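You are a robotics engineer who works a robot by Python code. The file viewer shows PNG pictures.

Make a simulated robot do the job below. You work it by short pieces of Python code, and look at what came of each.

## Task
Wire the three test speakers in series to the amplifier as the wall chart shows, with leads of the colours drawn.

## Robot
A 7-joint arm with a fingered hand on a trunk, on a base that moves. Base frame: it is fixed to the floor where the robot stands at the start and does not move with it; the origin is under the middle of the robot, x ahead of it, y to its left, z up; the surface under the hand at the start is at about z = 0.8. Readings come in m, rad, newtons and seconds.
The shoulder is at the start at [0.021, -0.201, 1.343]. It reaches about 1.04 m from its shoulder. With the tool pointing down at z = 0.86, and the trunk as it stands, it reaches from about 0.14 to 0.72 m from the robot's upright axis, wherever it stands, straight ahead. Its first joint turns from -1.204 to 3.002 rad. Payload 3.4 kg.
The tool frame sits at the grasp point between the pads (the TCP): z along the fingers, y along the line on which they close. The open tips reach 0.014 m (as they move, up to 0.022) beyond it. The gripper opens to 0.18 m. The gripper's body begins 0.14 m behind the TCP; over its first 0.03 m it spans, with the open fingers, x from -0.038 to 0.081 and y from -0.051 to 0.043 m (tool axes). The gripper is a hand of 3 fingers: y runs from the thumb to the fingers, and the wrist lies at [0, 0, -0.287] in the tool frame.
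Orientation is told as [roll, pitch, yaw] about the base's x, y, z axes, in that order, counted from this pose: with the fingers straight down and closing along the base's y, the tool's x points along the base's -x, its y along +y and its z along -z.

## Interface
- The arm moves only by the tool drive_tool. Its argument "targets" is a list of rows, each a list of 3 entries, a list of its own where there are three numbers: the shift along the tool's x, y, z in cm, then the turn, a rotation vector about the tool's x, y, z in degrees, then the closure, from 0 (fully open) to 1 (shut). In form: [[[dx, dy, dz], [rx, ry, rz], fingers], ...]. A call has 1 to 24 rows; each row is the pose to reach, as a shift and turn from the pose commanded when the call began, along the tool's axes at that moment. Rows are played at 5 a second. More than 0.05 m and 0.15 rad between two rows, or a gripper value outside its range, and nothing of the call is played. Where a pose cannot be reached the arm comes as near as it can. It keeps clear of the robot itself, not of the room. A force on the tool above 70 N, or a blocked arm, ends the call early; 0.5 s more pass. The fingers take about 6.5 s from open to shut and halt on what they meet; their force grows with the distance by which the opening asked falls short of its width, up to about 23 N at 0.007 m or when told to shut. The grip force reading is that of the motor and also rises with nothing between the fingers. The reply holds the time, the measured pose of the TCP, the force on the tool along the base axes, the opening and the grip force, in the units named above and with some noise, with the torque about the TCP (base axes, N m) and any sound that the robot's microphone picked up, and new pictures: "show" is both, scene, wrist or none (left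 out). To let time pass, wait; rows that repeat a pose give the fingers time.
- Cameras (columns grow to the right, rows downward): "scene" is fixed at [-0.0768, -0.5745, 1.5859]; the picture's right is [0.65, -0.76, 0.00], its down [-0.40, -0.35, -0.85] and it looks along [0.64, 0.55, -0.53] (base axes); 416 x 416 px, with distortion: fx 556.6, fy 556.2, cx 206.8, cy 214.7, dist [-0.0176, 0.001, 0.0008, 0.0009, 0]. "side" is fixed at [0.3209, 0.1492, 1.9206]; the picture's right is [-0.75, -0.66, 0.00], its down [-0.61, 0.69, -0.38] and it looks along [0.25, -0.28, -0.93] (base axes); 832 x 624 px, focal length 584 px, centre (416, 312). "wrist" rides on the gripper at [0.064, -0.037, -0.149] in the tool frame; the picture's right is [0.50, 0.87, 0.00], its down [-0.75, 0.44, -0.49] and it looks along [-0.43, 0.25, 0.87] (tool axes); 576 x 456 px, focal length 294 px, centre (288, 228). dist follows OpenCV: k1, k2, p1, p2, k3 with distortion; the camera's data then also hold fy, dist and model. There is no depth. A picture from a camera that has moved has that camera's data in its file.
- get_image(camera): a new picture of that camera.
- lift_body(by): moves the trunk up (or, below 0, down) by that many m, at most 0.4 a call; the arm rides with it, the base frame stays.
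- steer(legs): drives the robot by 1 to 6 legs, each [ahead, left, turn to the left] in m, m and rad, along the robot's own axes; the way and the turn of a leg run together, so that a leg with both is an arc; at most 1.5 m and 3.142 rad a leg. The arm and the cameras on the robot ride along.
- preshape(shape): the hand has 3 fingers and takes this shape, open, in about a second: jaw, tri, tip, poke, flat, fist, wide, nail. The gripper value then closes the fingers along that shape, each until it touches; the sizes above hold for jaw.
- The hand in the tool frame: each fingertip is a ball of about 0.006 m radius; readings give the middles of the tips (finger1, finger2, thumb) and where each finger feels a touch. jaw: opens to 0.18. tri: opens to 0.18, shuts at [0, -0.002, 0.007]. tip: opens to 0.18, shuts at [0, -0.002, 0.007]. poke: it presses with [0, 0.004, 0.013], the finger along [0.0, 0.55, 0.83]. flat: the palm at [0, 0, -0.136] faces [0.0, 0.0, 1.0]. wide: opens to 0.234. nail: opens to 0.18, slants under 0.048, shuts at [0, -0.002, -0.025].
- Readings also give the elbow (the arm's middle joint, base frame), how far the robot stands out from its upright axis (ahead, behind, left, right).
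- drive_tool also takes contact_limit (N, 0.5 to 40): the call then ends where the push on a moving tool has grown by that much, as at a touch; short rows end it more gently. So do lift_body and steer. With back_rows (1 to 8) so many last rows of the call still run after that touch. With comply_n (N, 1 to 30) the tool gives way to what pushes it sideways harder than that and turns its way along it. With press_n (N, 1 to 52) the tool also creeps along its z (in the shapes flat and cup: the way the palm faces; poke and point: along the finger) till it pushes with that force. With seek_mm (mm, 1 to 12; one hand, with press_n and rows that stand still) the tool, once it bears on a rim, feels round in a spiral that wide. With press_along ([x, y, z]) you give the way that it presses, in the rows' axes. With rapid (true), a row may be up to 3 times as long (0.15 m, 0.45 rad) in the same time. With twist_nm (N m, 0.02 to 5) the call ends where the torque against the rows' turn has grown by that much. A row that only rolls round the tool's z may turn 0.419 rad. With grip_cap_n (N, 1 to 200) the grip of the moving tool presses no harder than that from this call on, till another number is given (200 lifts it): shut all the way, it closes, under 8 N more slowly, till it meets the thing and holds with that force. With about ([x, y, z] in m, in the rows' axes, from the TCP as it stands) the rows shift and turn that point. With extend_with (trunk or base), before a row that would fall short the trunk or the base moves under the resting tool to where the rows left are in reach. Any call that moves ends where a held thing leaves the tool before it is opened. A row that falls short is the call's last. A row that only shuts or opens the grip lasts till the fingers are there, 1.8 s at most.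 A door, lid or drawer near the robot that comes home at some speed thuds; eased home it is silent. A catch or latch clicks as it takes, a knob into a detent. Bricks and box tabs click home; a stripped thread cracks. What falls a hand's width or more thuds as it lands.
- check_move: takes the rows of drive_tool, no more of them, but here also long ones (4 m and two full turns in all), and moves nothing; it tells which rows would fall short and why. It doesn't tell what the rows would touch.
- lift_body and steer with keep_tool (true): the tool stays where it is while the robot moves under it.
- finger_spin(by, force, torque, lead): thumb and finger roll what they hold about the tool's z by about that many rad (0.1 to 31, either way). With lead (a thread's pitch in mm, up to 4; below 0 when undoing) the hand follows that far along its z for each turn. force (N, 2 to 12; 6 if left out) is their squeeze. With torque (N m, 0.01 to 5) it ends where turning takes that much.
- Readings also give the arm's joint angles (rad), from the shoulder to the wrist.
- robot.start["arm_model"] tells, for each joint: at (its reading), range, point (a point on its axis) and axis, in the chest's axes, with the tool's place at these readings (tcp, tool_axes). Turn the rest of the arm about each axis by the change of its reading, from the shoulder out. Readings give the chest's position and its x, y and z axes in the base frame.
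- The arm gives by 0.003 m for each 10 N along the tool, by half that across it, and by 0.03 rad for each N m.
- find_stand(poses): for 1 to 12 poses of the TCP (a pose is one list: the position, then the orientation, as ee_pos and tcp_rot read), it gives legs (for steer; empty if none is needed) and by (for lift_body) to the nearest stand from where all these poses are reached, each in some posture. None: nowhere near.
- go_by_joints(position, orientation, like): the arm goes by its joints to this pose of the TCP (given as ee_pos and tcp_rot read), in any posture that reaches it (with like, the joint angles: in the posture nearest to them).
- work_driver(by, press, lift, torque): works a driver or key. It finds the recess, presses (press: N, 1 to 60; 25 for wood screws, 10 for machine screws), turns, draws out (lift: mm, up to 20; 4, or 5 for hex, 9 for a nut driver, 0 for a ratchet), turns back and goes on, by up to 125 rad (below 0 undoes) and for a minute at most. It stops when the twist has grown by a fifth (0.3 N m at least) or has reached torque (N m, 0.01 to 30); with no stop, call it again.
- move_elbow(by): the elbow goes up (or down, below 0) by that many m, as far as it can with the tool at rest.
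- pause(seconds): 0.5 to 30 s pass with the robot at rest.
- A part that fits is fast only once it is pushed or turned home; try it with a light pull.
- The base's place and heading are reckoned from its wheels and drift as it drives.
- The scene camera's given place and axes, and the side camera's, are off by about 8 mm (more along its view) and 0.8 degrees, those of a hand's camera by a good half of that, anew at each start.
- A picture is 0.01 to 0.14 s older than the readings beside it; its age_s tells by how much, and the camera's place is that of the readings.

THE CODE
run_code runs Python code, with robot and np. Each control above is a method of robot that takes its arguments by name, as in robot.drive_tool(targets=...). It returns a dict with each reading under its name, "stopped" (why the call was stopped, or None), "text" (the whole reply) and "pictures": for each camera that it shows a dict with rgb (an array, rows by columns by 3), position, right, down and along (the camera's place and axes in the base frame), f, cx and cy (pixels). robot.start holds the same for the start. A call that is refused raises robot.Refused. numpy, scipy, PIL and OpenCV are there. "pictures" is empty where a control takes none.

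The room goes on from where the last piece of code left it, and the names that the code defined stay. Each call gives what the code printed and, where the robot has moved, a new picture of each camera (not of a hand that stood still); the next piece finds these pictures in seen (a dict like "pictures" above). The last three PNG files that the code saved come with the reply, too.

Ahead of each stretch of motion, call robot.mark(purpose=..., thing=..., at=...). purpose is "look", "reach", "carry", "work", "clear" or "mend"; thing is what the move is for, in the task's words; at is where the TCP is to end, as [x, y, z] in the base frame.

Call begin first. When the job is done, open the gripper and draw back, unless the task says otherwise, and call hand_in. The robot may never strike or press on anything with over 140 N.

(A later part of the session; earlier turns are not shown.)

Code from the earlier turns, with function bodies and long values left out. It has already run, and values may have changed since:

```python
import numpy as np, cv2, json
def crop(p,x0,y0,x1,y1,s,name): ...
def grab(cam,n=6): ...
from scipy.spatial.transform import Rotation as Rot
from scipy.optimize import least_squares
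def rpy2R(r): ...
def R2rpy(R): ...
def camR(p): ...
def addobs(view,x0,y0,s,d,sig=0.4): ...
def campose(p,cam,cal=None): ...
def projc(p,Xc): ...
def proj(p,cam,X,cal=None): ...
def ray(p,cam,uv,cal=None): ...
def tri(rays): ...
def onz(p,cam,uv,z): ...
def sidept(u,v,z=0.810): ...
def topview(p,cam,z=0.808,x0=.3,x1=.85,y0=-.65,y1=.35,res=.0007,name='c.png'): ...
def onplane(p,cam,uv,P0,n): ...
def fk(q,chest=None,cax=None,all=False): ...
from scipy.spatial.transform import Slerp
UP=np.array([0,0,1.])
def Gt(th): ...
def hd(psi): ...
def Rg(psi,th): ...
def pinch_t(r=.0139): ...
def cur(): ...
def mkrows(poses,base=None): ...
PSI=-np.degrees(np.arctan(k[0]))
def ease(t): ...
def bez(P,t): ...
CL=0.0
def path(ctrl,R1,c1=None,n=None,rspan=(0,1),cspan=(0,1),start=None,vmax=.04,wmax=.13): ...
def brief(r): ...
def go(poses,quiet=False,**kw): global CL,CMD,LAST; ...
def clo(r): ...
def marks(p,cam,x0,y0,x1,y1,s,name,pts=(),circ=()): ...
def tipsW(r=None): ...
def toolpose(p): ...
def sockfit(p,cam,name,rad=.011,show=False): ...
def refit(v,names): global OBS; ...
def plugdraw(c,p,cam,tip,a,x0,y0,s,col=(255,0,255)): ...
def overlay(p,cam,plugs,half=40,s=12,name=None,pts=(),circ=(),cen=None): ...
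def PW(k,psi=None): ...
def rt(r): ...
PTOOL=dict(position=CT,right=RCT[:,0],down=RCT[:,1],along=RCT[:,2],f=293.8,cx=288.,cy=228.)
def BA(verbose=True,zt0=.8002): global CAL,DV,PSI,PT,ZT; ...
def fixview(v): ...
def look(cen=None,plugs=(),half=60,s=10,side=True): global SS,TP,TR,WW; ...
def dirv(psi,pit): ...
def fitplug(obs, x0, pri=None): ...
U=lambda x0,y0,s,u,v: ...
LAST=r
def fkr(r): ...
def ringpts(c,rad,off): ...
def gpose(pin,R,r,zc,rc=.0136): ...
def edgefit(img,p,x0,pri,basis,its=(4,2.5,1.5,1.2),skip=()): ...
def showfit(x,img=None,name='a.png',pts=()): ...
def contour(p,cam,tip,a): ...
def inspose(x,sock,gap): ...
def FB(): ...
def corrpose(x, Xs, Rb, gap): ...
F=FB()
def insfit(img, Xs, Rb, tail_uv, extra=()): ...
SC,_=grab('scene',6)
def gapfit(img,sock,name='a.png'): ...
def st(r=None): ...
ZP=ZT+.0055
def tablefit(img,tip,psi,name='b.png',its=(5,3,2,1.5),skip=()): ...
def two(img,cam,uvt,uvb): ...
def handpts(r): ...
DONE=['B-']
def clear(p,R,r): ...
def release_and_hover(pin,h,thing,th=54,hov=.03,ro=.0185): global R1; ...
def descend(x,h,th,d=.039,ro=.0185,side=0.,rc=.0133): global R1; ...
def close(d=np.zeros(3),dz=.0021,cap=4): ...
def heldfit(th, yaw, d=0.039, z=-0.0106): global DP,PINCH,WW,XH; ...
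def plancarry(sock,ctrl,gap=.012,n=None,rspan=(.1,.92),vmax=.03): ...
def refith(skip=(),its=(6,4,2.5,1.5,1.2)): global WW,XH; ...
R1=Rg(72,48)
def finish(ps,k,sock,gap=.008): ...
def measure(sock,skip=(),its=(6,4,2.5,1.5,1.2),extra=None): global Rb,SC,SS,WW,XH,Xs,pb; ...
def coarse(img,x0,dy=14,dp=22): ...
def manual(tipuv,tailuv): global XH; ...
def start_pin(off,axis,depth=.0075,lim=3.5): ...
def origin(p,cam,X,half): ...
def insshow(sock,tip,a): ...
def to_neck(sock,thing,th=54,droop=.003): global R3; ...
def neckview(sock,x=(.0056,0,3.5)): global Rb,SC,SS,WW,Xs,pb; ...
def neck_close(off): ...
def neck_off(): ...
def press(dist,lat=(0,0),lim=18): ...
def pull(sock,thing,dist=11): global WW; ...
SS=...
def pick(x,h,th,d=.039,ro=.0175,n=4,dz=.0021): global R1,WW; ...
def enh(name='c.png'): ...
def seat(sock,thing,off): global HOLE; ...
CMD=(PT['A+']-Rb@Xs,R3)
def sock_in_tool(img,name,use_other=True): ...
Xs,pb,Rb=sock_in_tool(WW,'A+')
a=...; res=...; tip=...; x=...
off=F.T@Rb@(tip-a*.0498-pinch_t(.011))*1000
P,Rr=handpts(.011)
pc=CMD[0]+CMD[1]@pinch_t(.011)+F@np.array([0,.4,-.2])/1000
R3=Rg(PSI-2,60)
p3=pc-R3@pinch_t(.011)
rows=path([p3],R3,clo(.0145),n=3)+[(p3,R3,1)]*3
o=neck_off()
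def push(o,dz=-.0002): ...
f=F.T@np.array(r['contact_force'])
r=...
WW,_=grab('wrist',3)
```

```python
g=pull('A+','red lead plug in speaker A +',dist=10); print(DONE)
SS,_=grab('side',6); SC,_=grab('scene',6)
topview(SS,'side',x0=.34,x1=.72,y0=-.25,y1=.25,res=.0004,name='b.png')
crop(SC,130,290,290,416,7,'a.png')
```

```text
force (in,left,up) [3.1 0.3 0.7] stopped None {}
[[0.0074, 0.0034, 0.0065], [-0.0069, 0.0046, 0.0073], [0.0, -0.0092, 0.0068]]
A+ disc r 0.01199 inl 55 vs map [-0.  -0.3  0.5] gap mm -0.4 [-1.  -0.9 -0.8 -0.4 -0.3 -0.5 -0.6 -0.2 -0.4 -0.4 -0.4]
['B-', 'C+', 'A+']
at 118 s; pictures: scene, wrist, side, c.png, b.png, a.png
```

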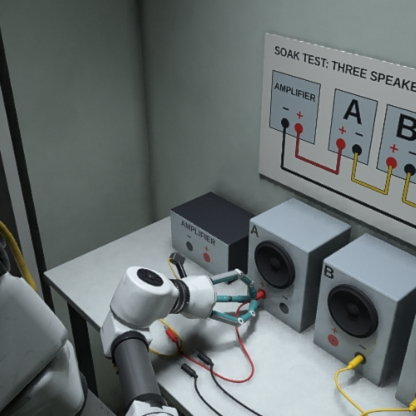

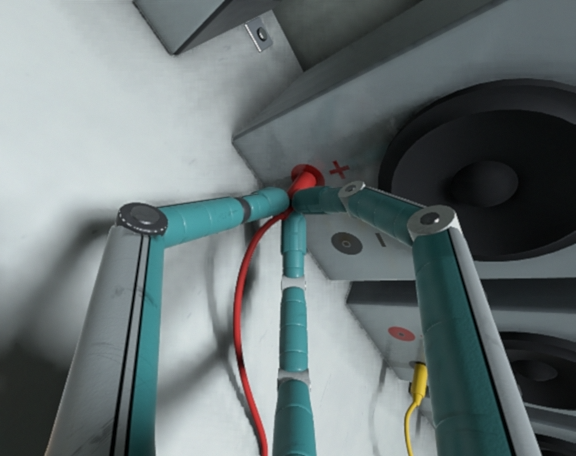

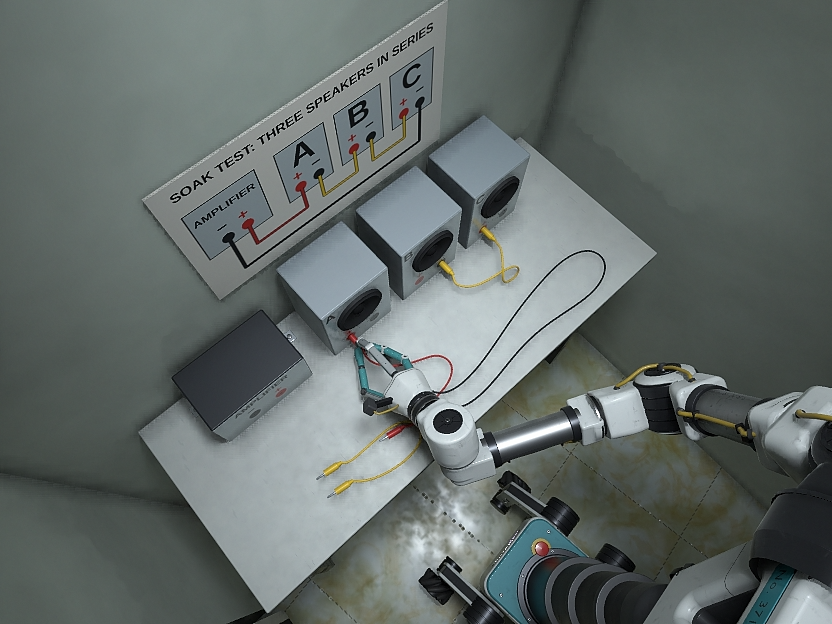

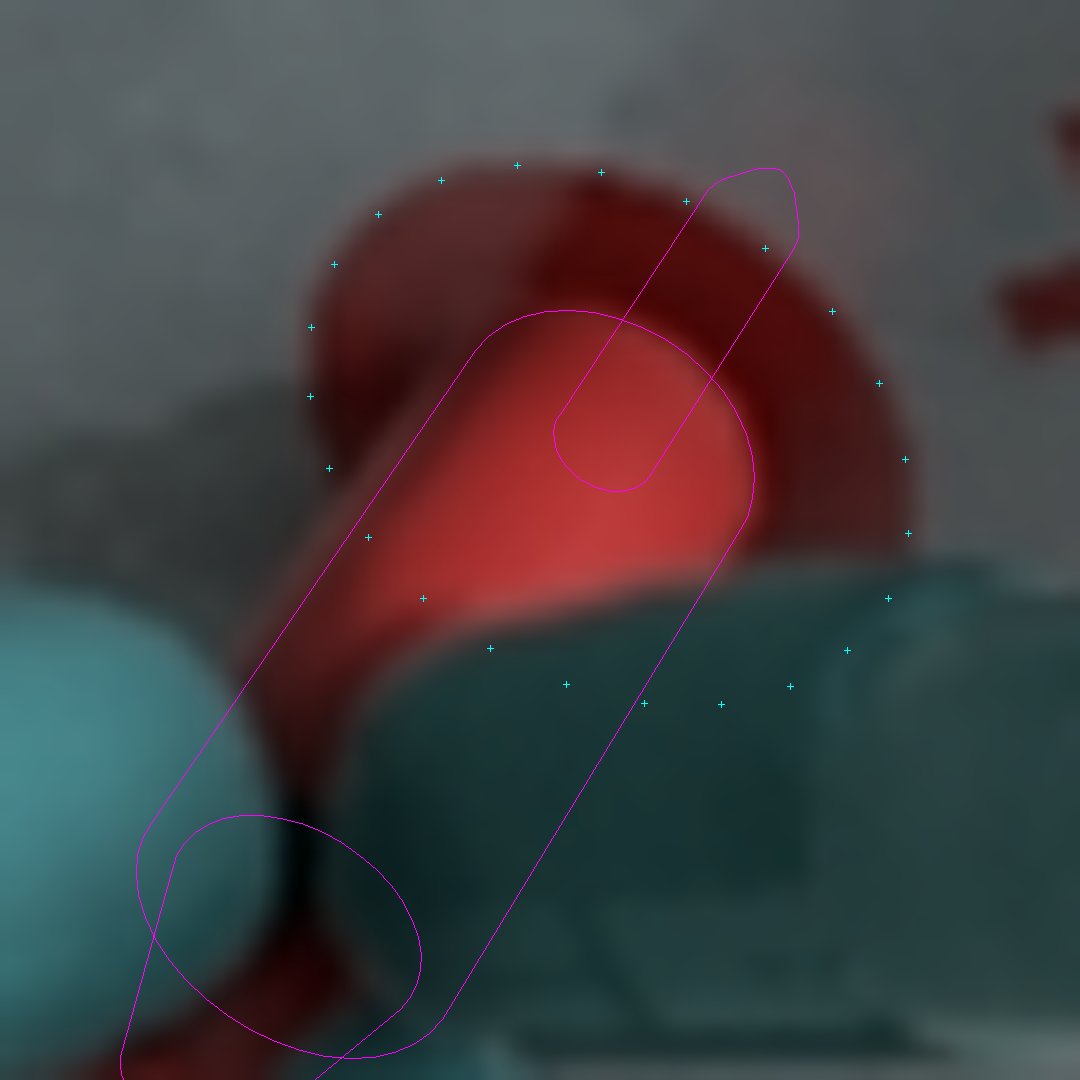

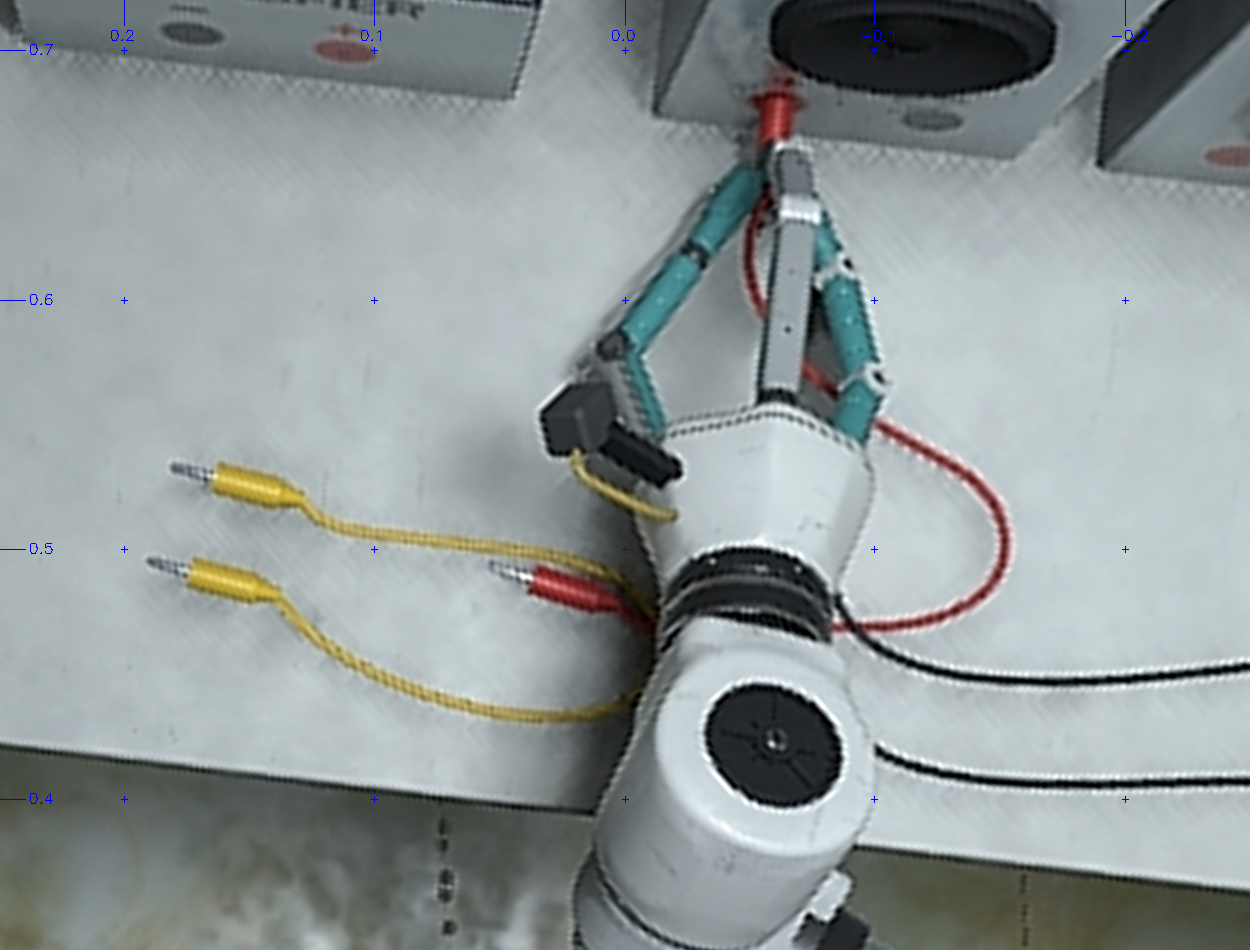

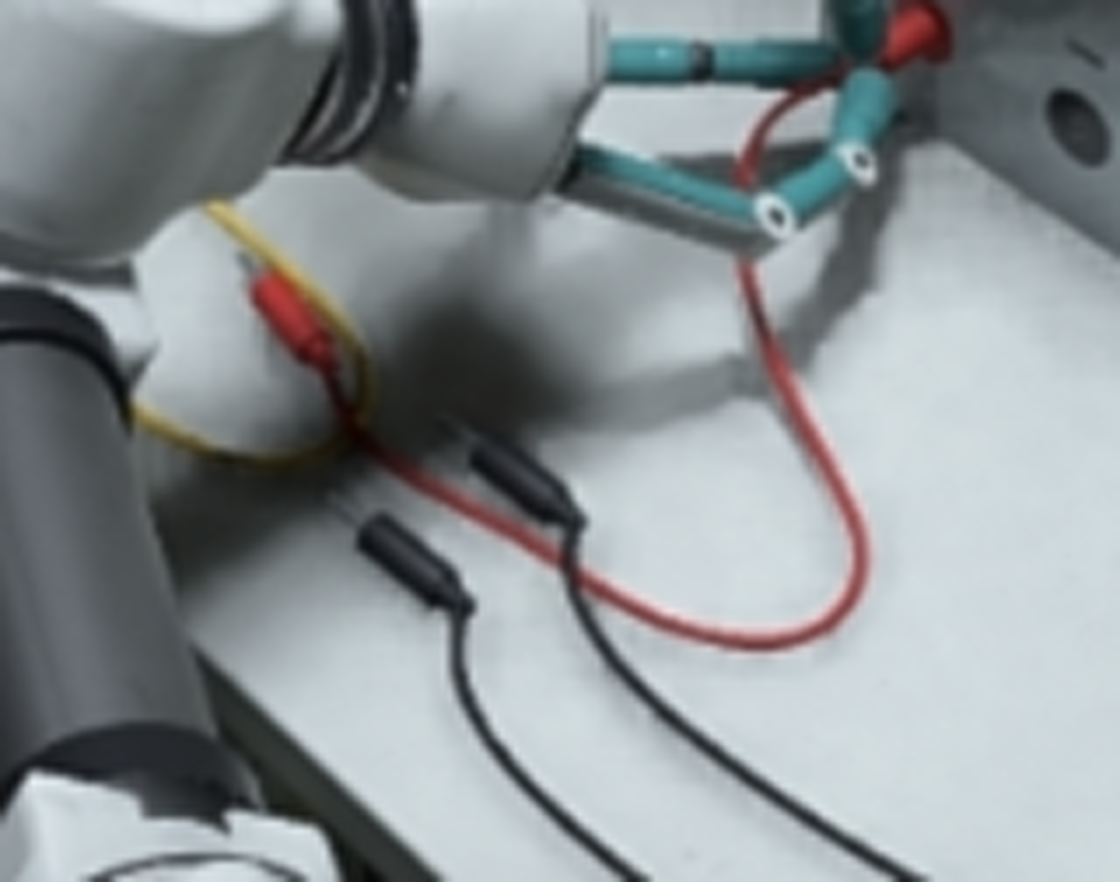

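```python
topview(SC,'scene',z=.804,x0=.40,x1=.56,y0=-.14,y1=.08,res=.0002,name='b.png')
ta,pa=two(SC,'scene',U(130,290,7,440,422),U(130,290,7,580,520)); print('ka',ta,pa)
tb,pbb=two(SC,'scene',U(130,290,7,328,495),U(130,290,7,468,607)); print('kb',tb,pbb)
for uv in [(440,492),(480,514),(520,538),(560,561)]:
    X=onz(SC,'scene',U(130,290,7,*uv),ZT+.002); d=X-ta; print('red cable along,left mm',(-d@hd(pa)*1000).round(1),(d@np.cross(UP,hd(pa))*1000).round(1))
```

```text
len 0.0517
ka [ 0.4838 -0.0331  0.8059] 88.16007917887839
len 0.054
kb [ 0.4449 -0.0288  0.8059] 85.7983516321483
red cable along,left mm 15.4 15.7
red cable along,left mm 28.6 14.0
red cable along,left mm 42.2 12.9
red cable along,left mm 55.3 11.5
at 118 s; pictures: b.png
```

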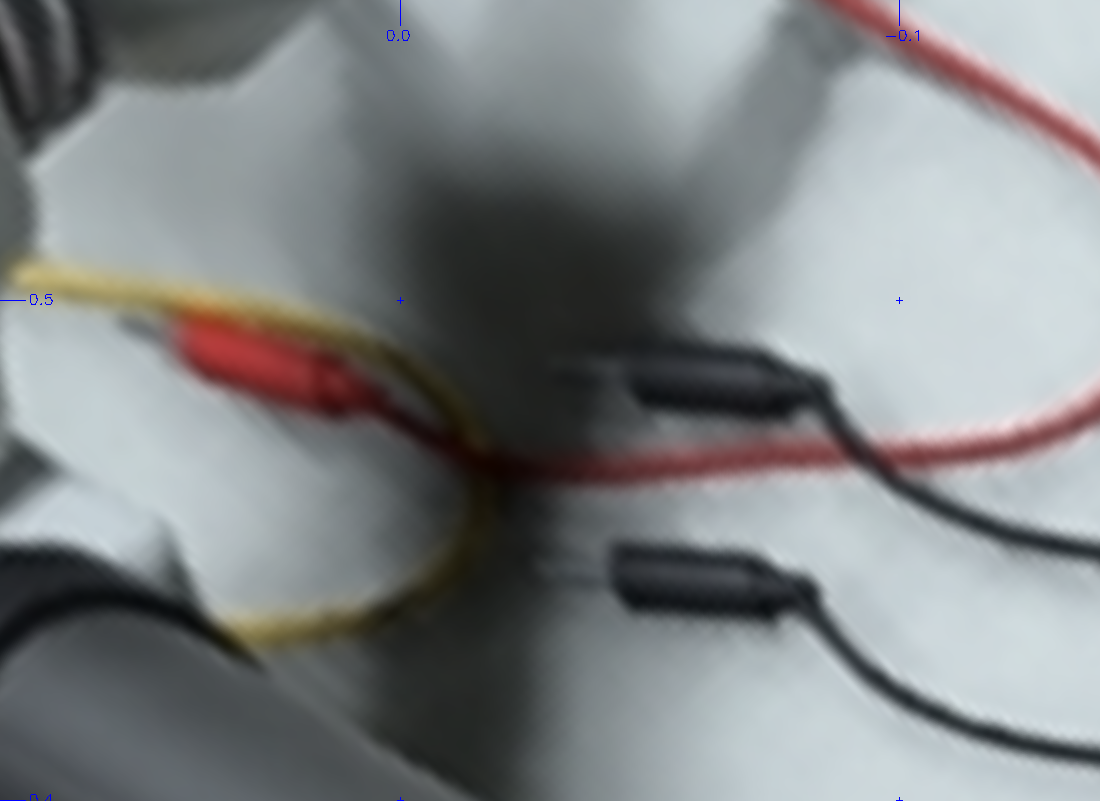

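```python
tip=np.array([.4848,-.0324,ZP]); psi=86; h=83
pin=tip-hd(psi)*.039; Rk=Rg(h,53); pg=gpose(pin,Rk,.0175,.8072,.0133)
t=robot.check_move(targets=mkrows([(CMD[0]+UP*.05-F[:,0]*.05,CMD[1],CL),(pg+UP*.05,Rk,CL),(pg,Rk,CL)]))['text']; print(t)
if t.startswith('every row'):
    r=release_and_hover(pin,h,'black lead plug',th=53,hov=.012,ro=.0175)
    WW,_=grab('wrist',4); xa=tablefit(WW,tip,psi,'a.png')
    SS,_=grab('side',4); topview(SS,'side',z=.804,x0=.40,x1=.56,y0=-.14,y1=.08,res=.0002,name='b.png')
```

```text
every row is in reach
fingertips at the last pose, as now bent (base frame): [[0.482, -0.063, 0.822], [0.489, -0.071, 0.813], [0.474, -0.069, 0.812]]
22 rows; least room {'box': 21, 'B-': 140, 'C+': 177, 'A+': 12}
{'stopped': None, 'clock': 124.1, 'ee_pos': [0.4803, -0.0719, 0.8322], 'tcp_rot': [0.589, 0.764, -0.927], 'contact_force': [0.2, -0.5, 0.3], 'torque': [-0.01, -0.01, -0.01], 'gripper_width': 0.0228, 'gripper_force': 0.0, 'fingertips': [[0.0161, 0.0086, 0.0077], [-0.0147, 0.0079, 0.0079], [0.0004, -0.0175, 0.0072]], 'joint angles': [1.339, 0.887, -2.346, 1.698, 0.216, 0.361, 1.721], 'elbow': [0.2689, -0.4844, 1.26], "joints allow a turn about the tool's z of": [1.571, -5.585], 'robot x, y, heading': [-0.0005, 0.0007, 0.0]}
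meas-cmd mm [-1.5859  0.9815  1.7992] deg [ 0.0901 -0.0968 -0.0505]
edges [19, 15, 5, 9, 3] rms px 0.24 pri [0.  0.2]
a.png origin 202 124 scale 7
[ 0.4843 -0.0331  0.8059 86.0203  0.0218]
at 124 s; pictures: scene, wrist, side, a.png, b.png
```

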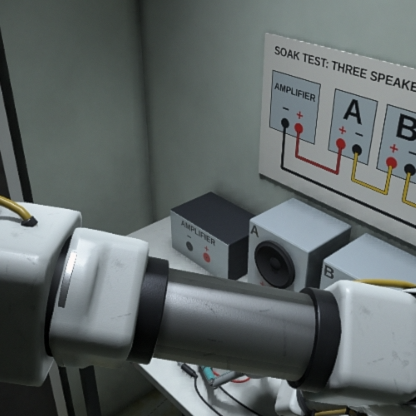

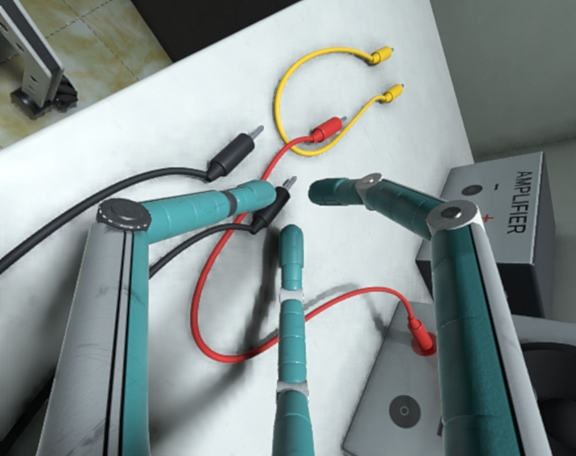

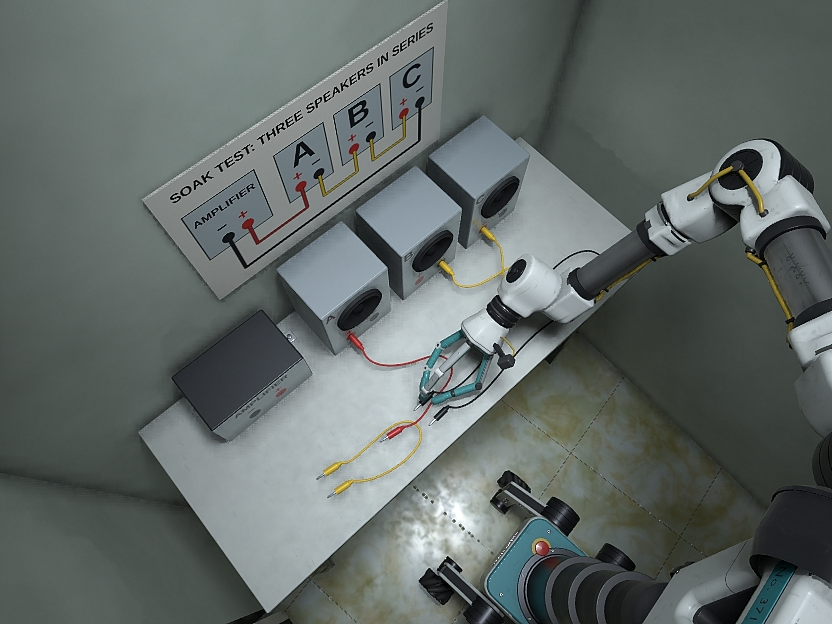

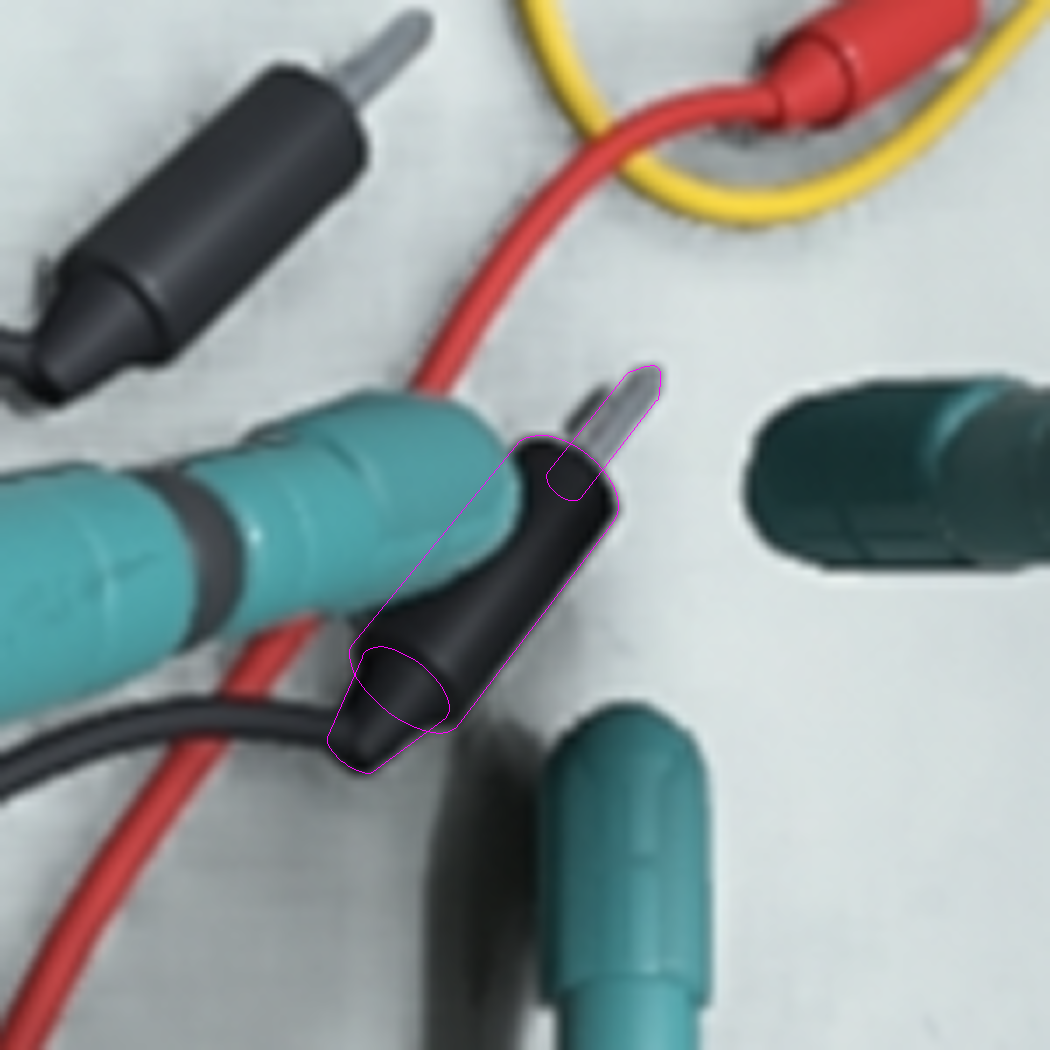

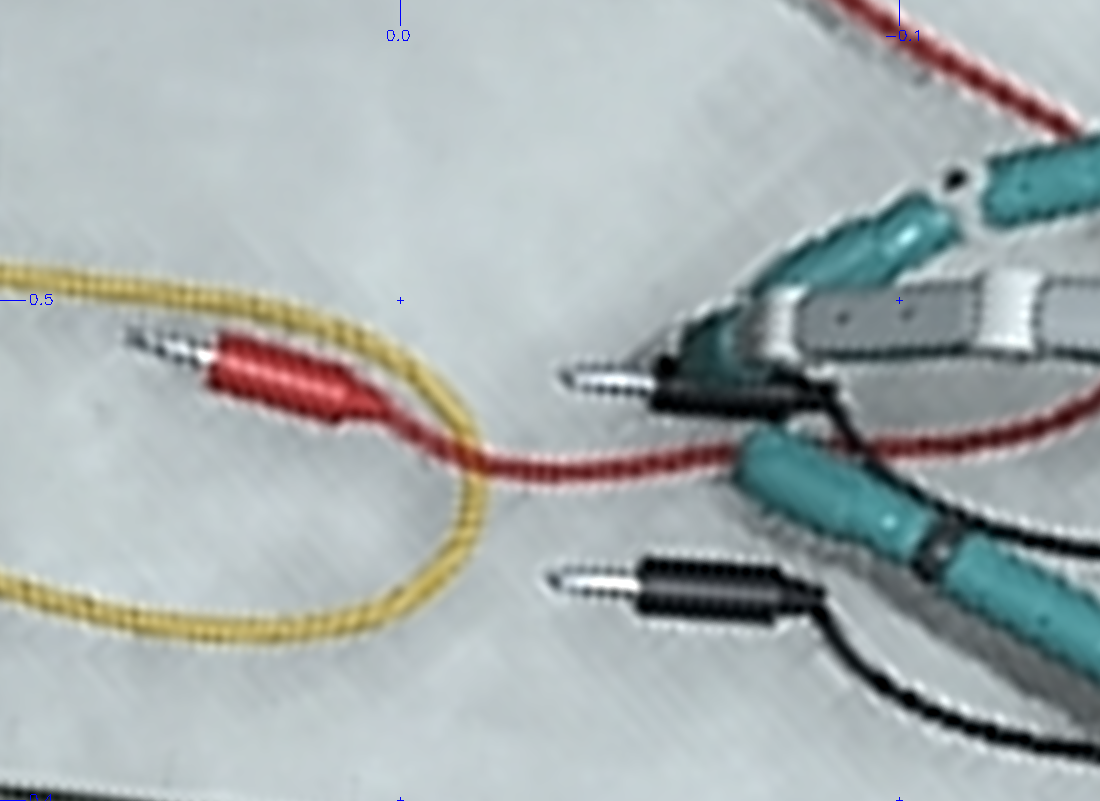

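```python
def sweep(x,h,th,way,d=.039,ro=.0175):
    global R1,WW
    R1=Rg(h,th); pin=x[:3]-hd(x[3])*d; pg=gpose(pin,R1,ro,.8069,.0133); l=np.cross(UP,hd(x[3]))
    r=go([(pg+l*s/1000+UP*z/1000,R1,clo(ro)) for s,z in way],contact_limit=7,quiet=True); st(); print(r.get('touch'))
    WW,_=grab('wrist',3); return r
xa[:2]=[.4845,-.0326]
r=sweep(xa,83,53,[(-2,8),(-3.5,4.9),(-6.5,4.1),(-9,2.7),(-11,1.0),(-11.5,0)])
l=np.cross(UP,hd(86)); xb=tablefit(WW,xa[:3]-l*.0083,86,'a.png',its=(7,5,3,2,1.5))
SS,_=grab('side',4); topview(SS,'side',z=.804,x0=.40,x1=.56,y0=-.14,y1=.08,res=.0002,name='b.png')
```

```text
force (in,left,up) [-1.5  0.   3.3] stopped None {}
None
edges [19, 18, 4, 9, 3] rms px 0.23 pri [0. 0.]
a.png origin 210 120 scale 7
[ 0.4935 -0.0326  0.8059 83.9891  0.0039]
at 126 s; pictures: scene, wrist, side, a.png, b.png
```

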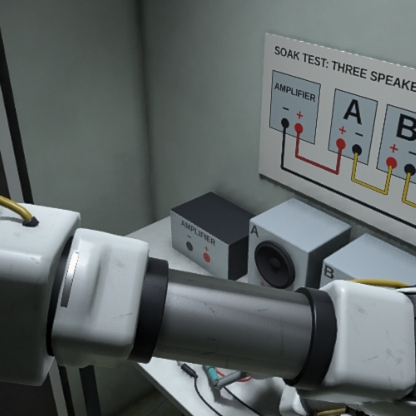

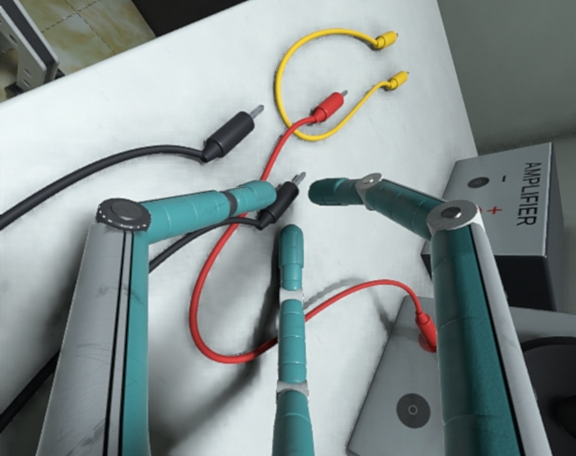

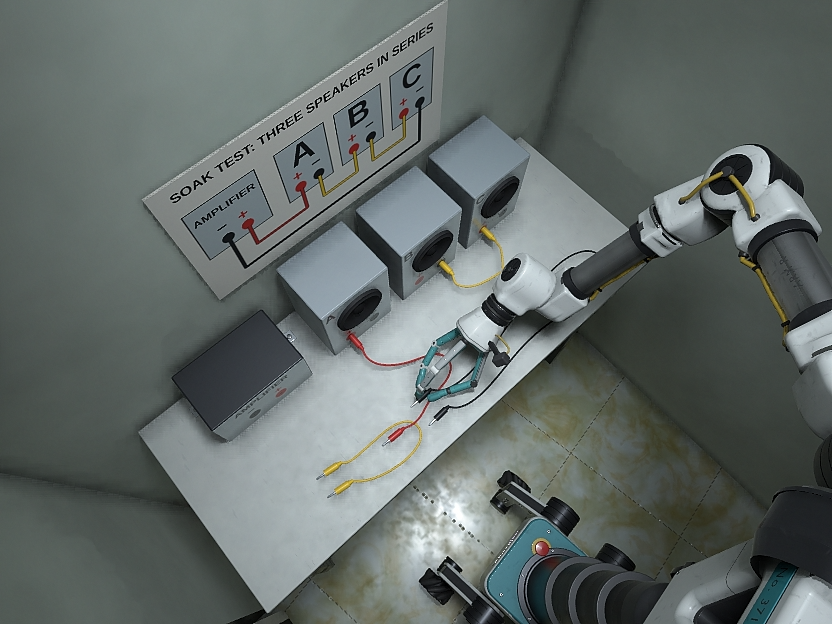

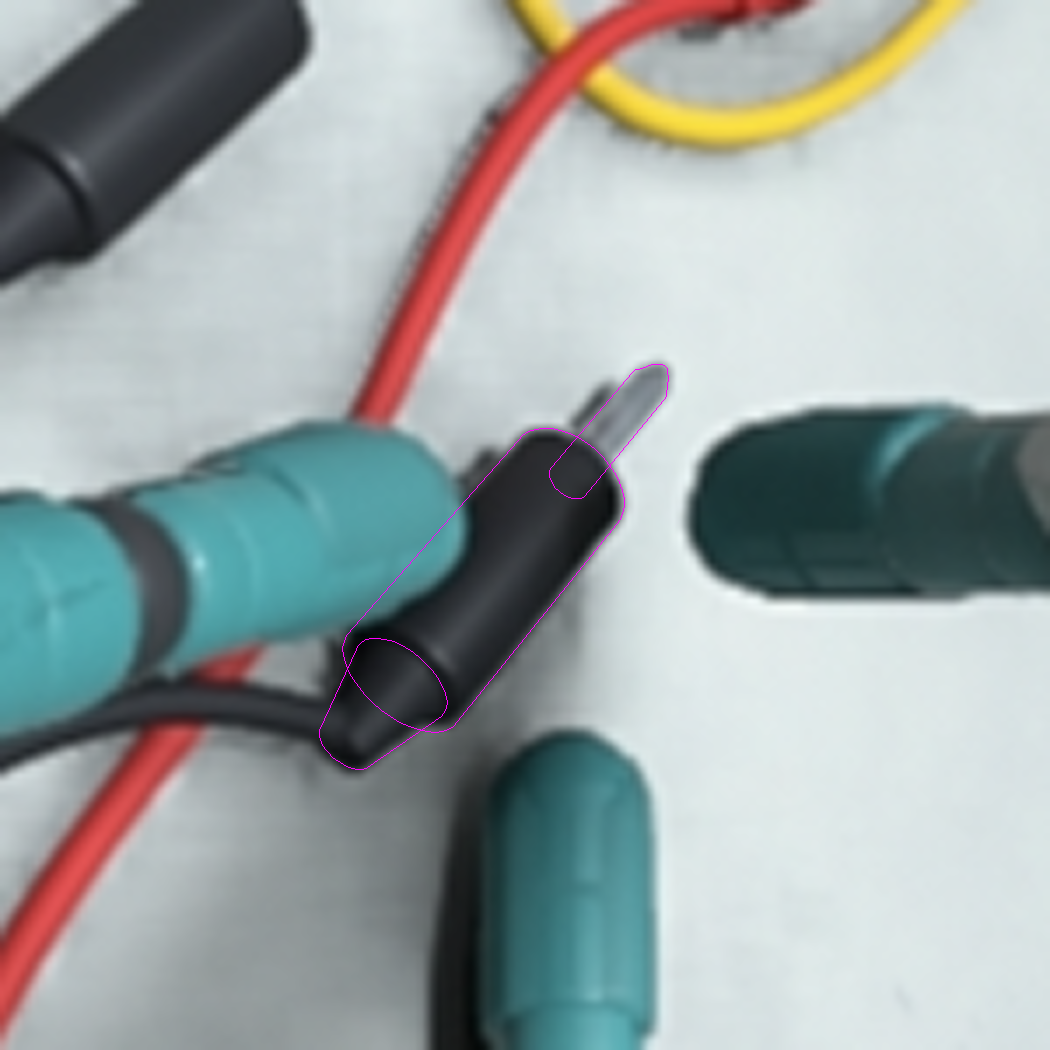

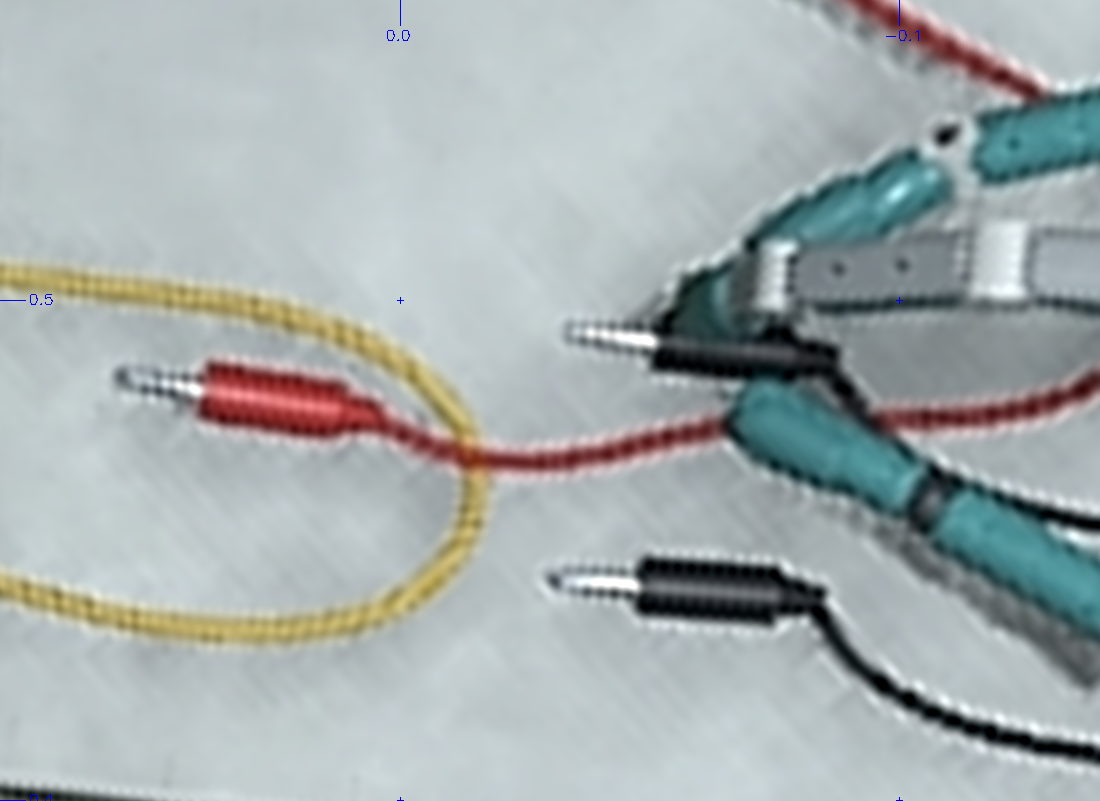

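```python
p0=CMD[0].copy()
r=go([(p0+l*s/1000+UP*z/1000,R1,clo(.0175)) for s,z in [(2.5,-.2),(5,-.4),(7,-.4)]],contact_limit=7); st()
WW,_=grab('wrist',3); xb=tablefit(WW,xb[:3],xb[3],'a.png')
tp,tR=toolpose(WW); e=xb[:3]-hd(xb[3])*.039-(tp+tR@pinch_t(.0133)); print('offset mm',e*1000)
SS,_=grab('side',4); topview(SS,'side',z=.804,x0=.40,x1=.56,y0=-.14,y1=.08,res=.0002,name='b.png')
```

```text
{'stopped': None, 'clock': 126.9, 'ee_pos': [0.4863, -0.0739, 0.8203], 'tcp_rot': [0.593, 0.762, -0.93], 'contact_force': [2.5, -0.4, 3.6], 'torque': [0.02, 0.0, 0.01], 'gripper_width': 0.0214, 'gripper_force': 0.0, 'fingertips': [[0.0161, 0.0086, 0.0077], [-0.0147, 0.0079, 0.0079], [0.0001, -0.0161, 0.0077]], 'joint angles': [1.309, 0.869, -2.33, 1.656, 0.23, 0.377, 1.707], 'elbow': [0.2735, -0.4773, 1.2503], "joints allow a turn about the tool's z of": [1.571, -5.585], 'robot x, y, heading': [-0.0005, 0.0007, 0.0]}
meas-cmd mm [ 0.211  -0.5077  2.5992] deg [ 0.0973 -0.2983 -0.3807]
force (in,left,up) [ 2.5 -0.1  3.6] stopped None {}
edges [19, 19, 5, 9, 3] rms px 0.23 pri [-0.   0.1]
a.png origin 214 125 scale 7
[ 0.492  -0.0343  0.8059 82.8318  0.015 ]
offset mm [ 0.3056 -0.6901 -4.0529]
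at 127 s; pictures: scene, wrist, side, a.png, b.png
```

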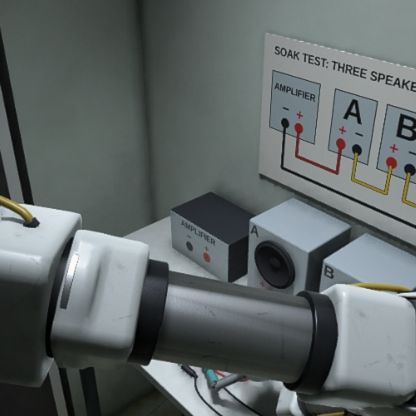

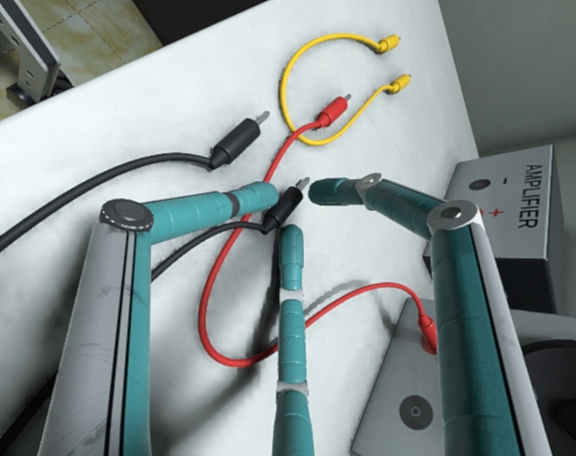

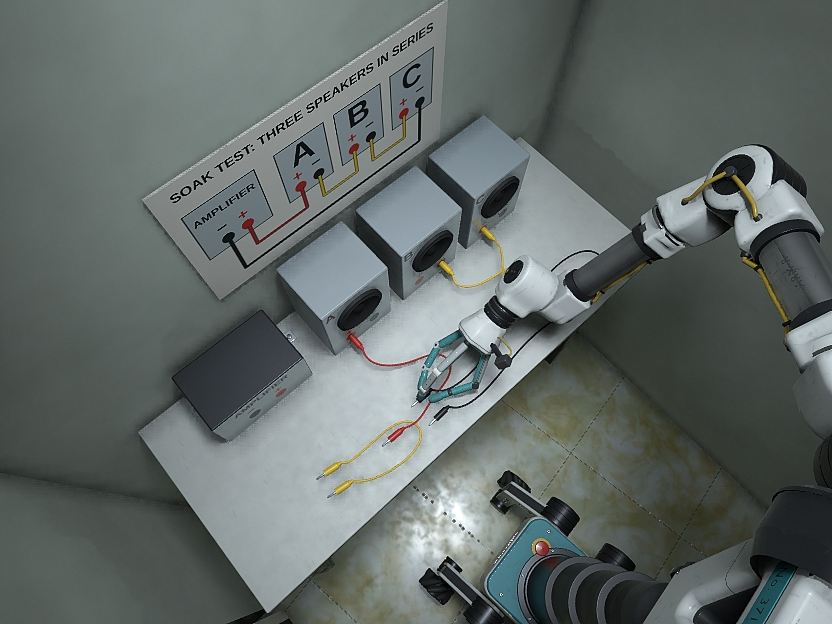

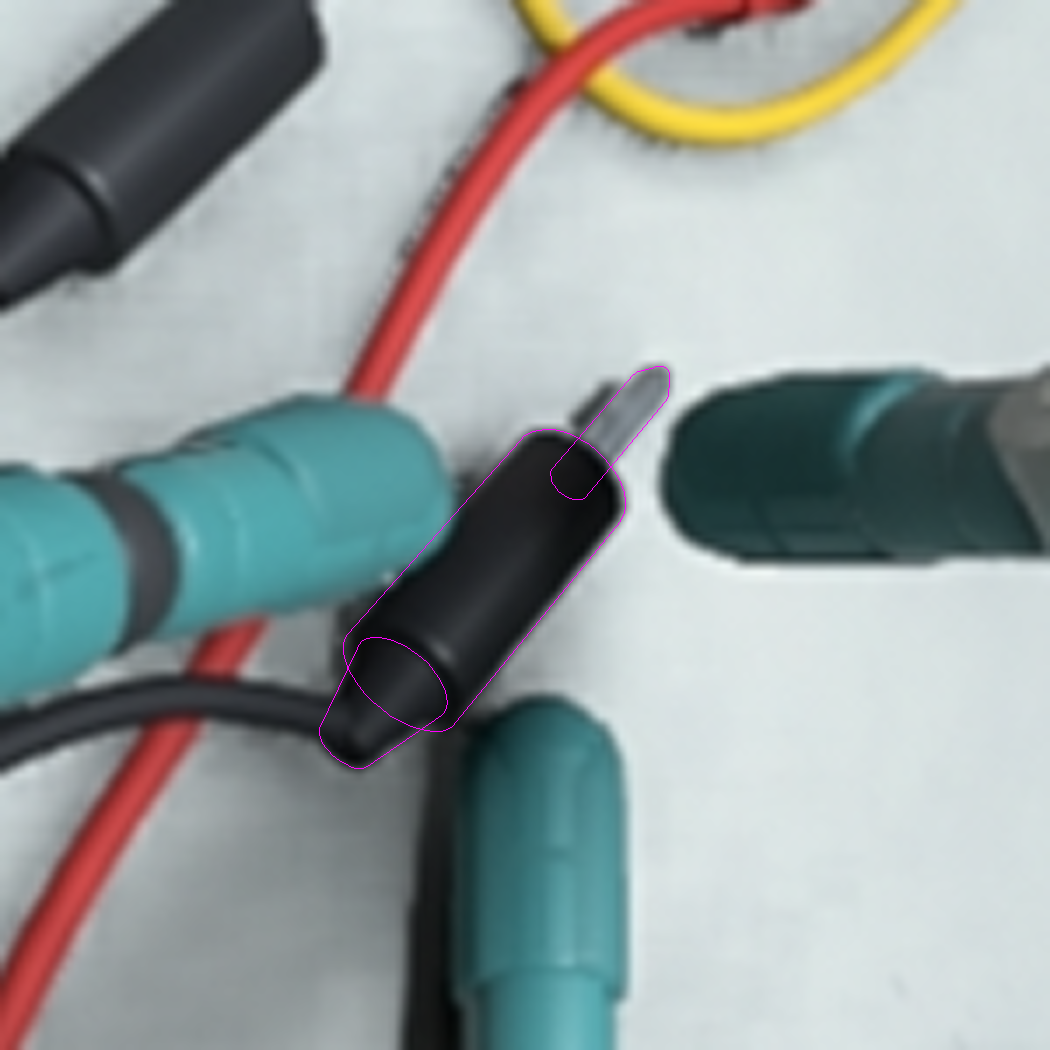

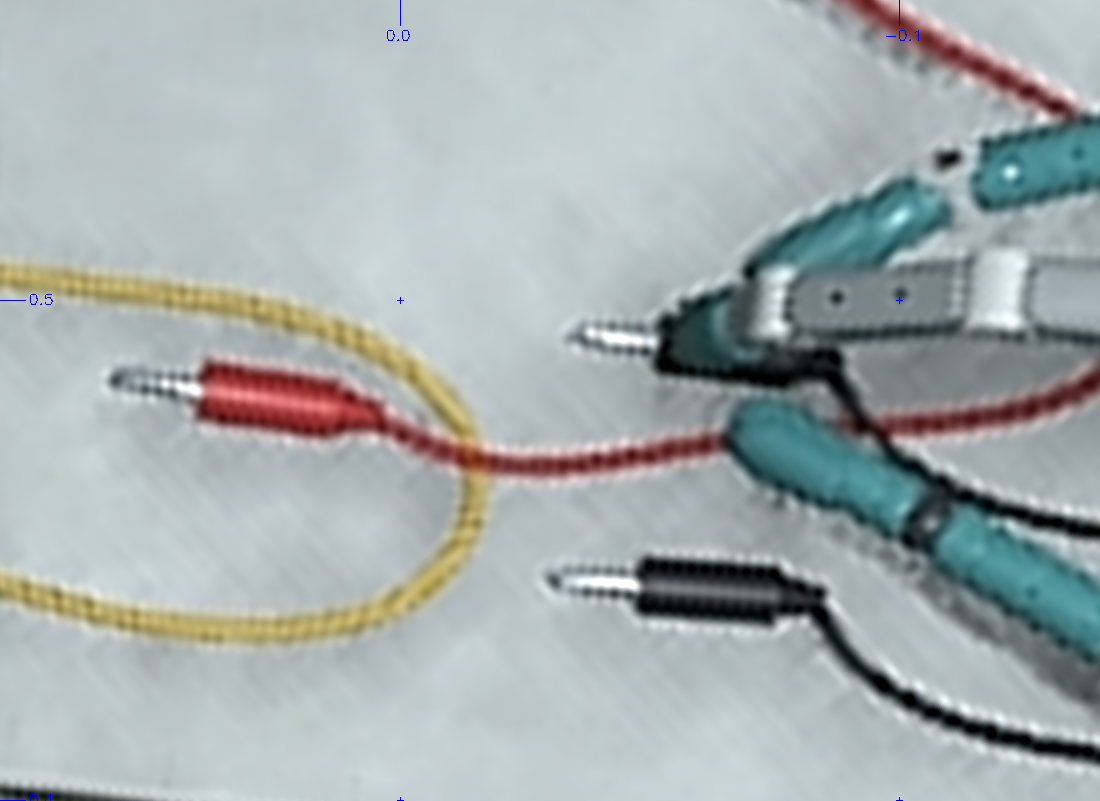

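```python
p0=CMD[0].copy()
robot.mark(purpose='mend',thing='black lead plug, thumb off the red cable',at=(p0-l*.014).tolist())
r=go([(p0+l*s/1000+UP*z/1000,R1,clo(.0175)) for s,z in [(-2.3,3.5),(-4.5,5.6),(-7.7,5.3),(-10.3,3.7),(-12.4,1.8),(-14,.4)]],contact_limit=8); st()
WW,_=grab('wrist',3); xb=tablefit(WW,xb[:3]-l*.007,xb[3],'a.png',its=(7,5,3,2,1.5))
tp,tR=toolpose(WW); e=xb[:3]-hd(xb[3])*.039-(tp+tR@pinch_t(.0133)); print('offset mm',e*1000)
SS,_=grab('side',4); topview(SS,'side',z=.804,x0=.40,x1=.56,y0=-.14,y1=.08,res=.0002,name='b.png')
```

```text
{'stopped': None, 'clock': 128.6, 'ee_pos': [0.4989, -0.0748, 0.8212], 'tcp_rot': [0.586, 0.766, -0.93], 'contact_force': [-3.5, 0.0, 5.5], 'torque': [0.01, 0.13, 0.03], 'gripper_width': 0.0244, 'gripper_force': 0.0, 'fingertips': [[0.0161, 0.0086, 0.0077], [-0.0147, 0.0079, 0.0079], [0.0007, -0.0182, 0.0068]], 'joint angles': [1.3, 0.853, -2.307, 1.6, 0.175, 0.417, 1.775], 'elbow': [0.2773, -0.4745, 1.2499], "joints allow a turn about the tool's z of": [1.571, -5.585], 'robot x, y, heading': [-0.0005, 0.0007, 0.0]}
meas-cmd mm [-1.1549 -0.4311  3.0992] deg [ 0.1074  0.0711 -0.1035]
force (in,left,up) [-3.5 -0.4  5.5] stopped None {}
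edges [19, 18, 5, 9, 3] rms px 0.27 pri [-0. -0.]
a.png origin 210 121 scale 7
[ 0.5011 -0.0348  0.8059 81.7932 -0.0009]
offset mm [-4.119  -1.2369 -4.2452]
at 129 s; pictures: scene, wrist, side, a.png, b.png
```

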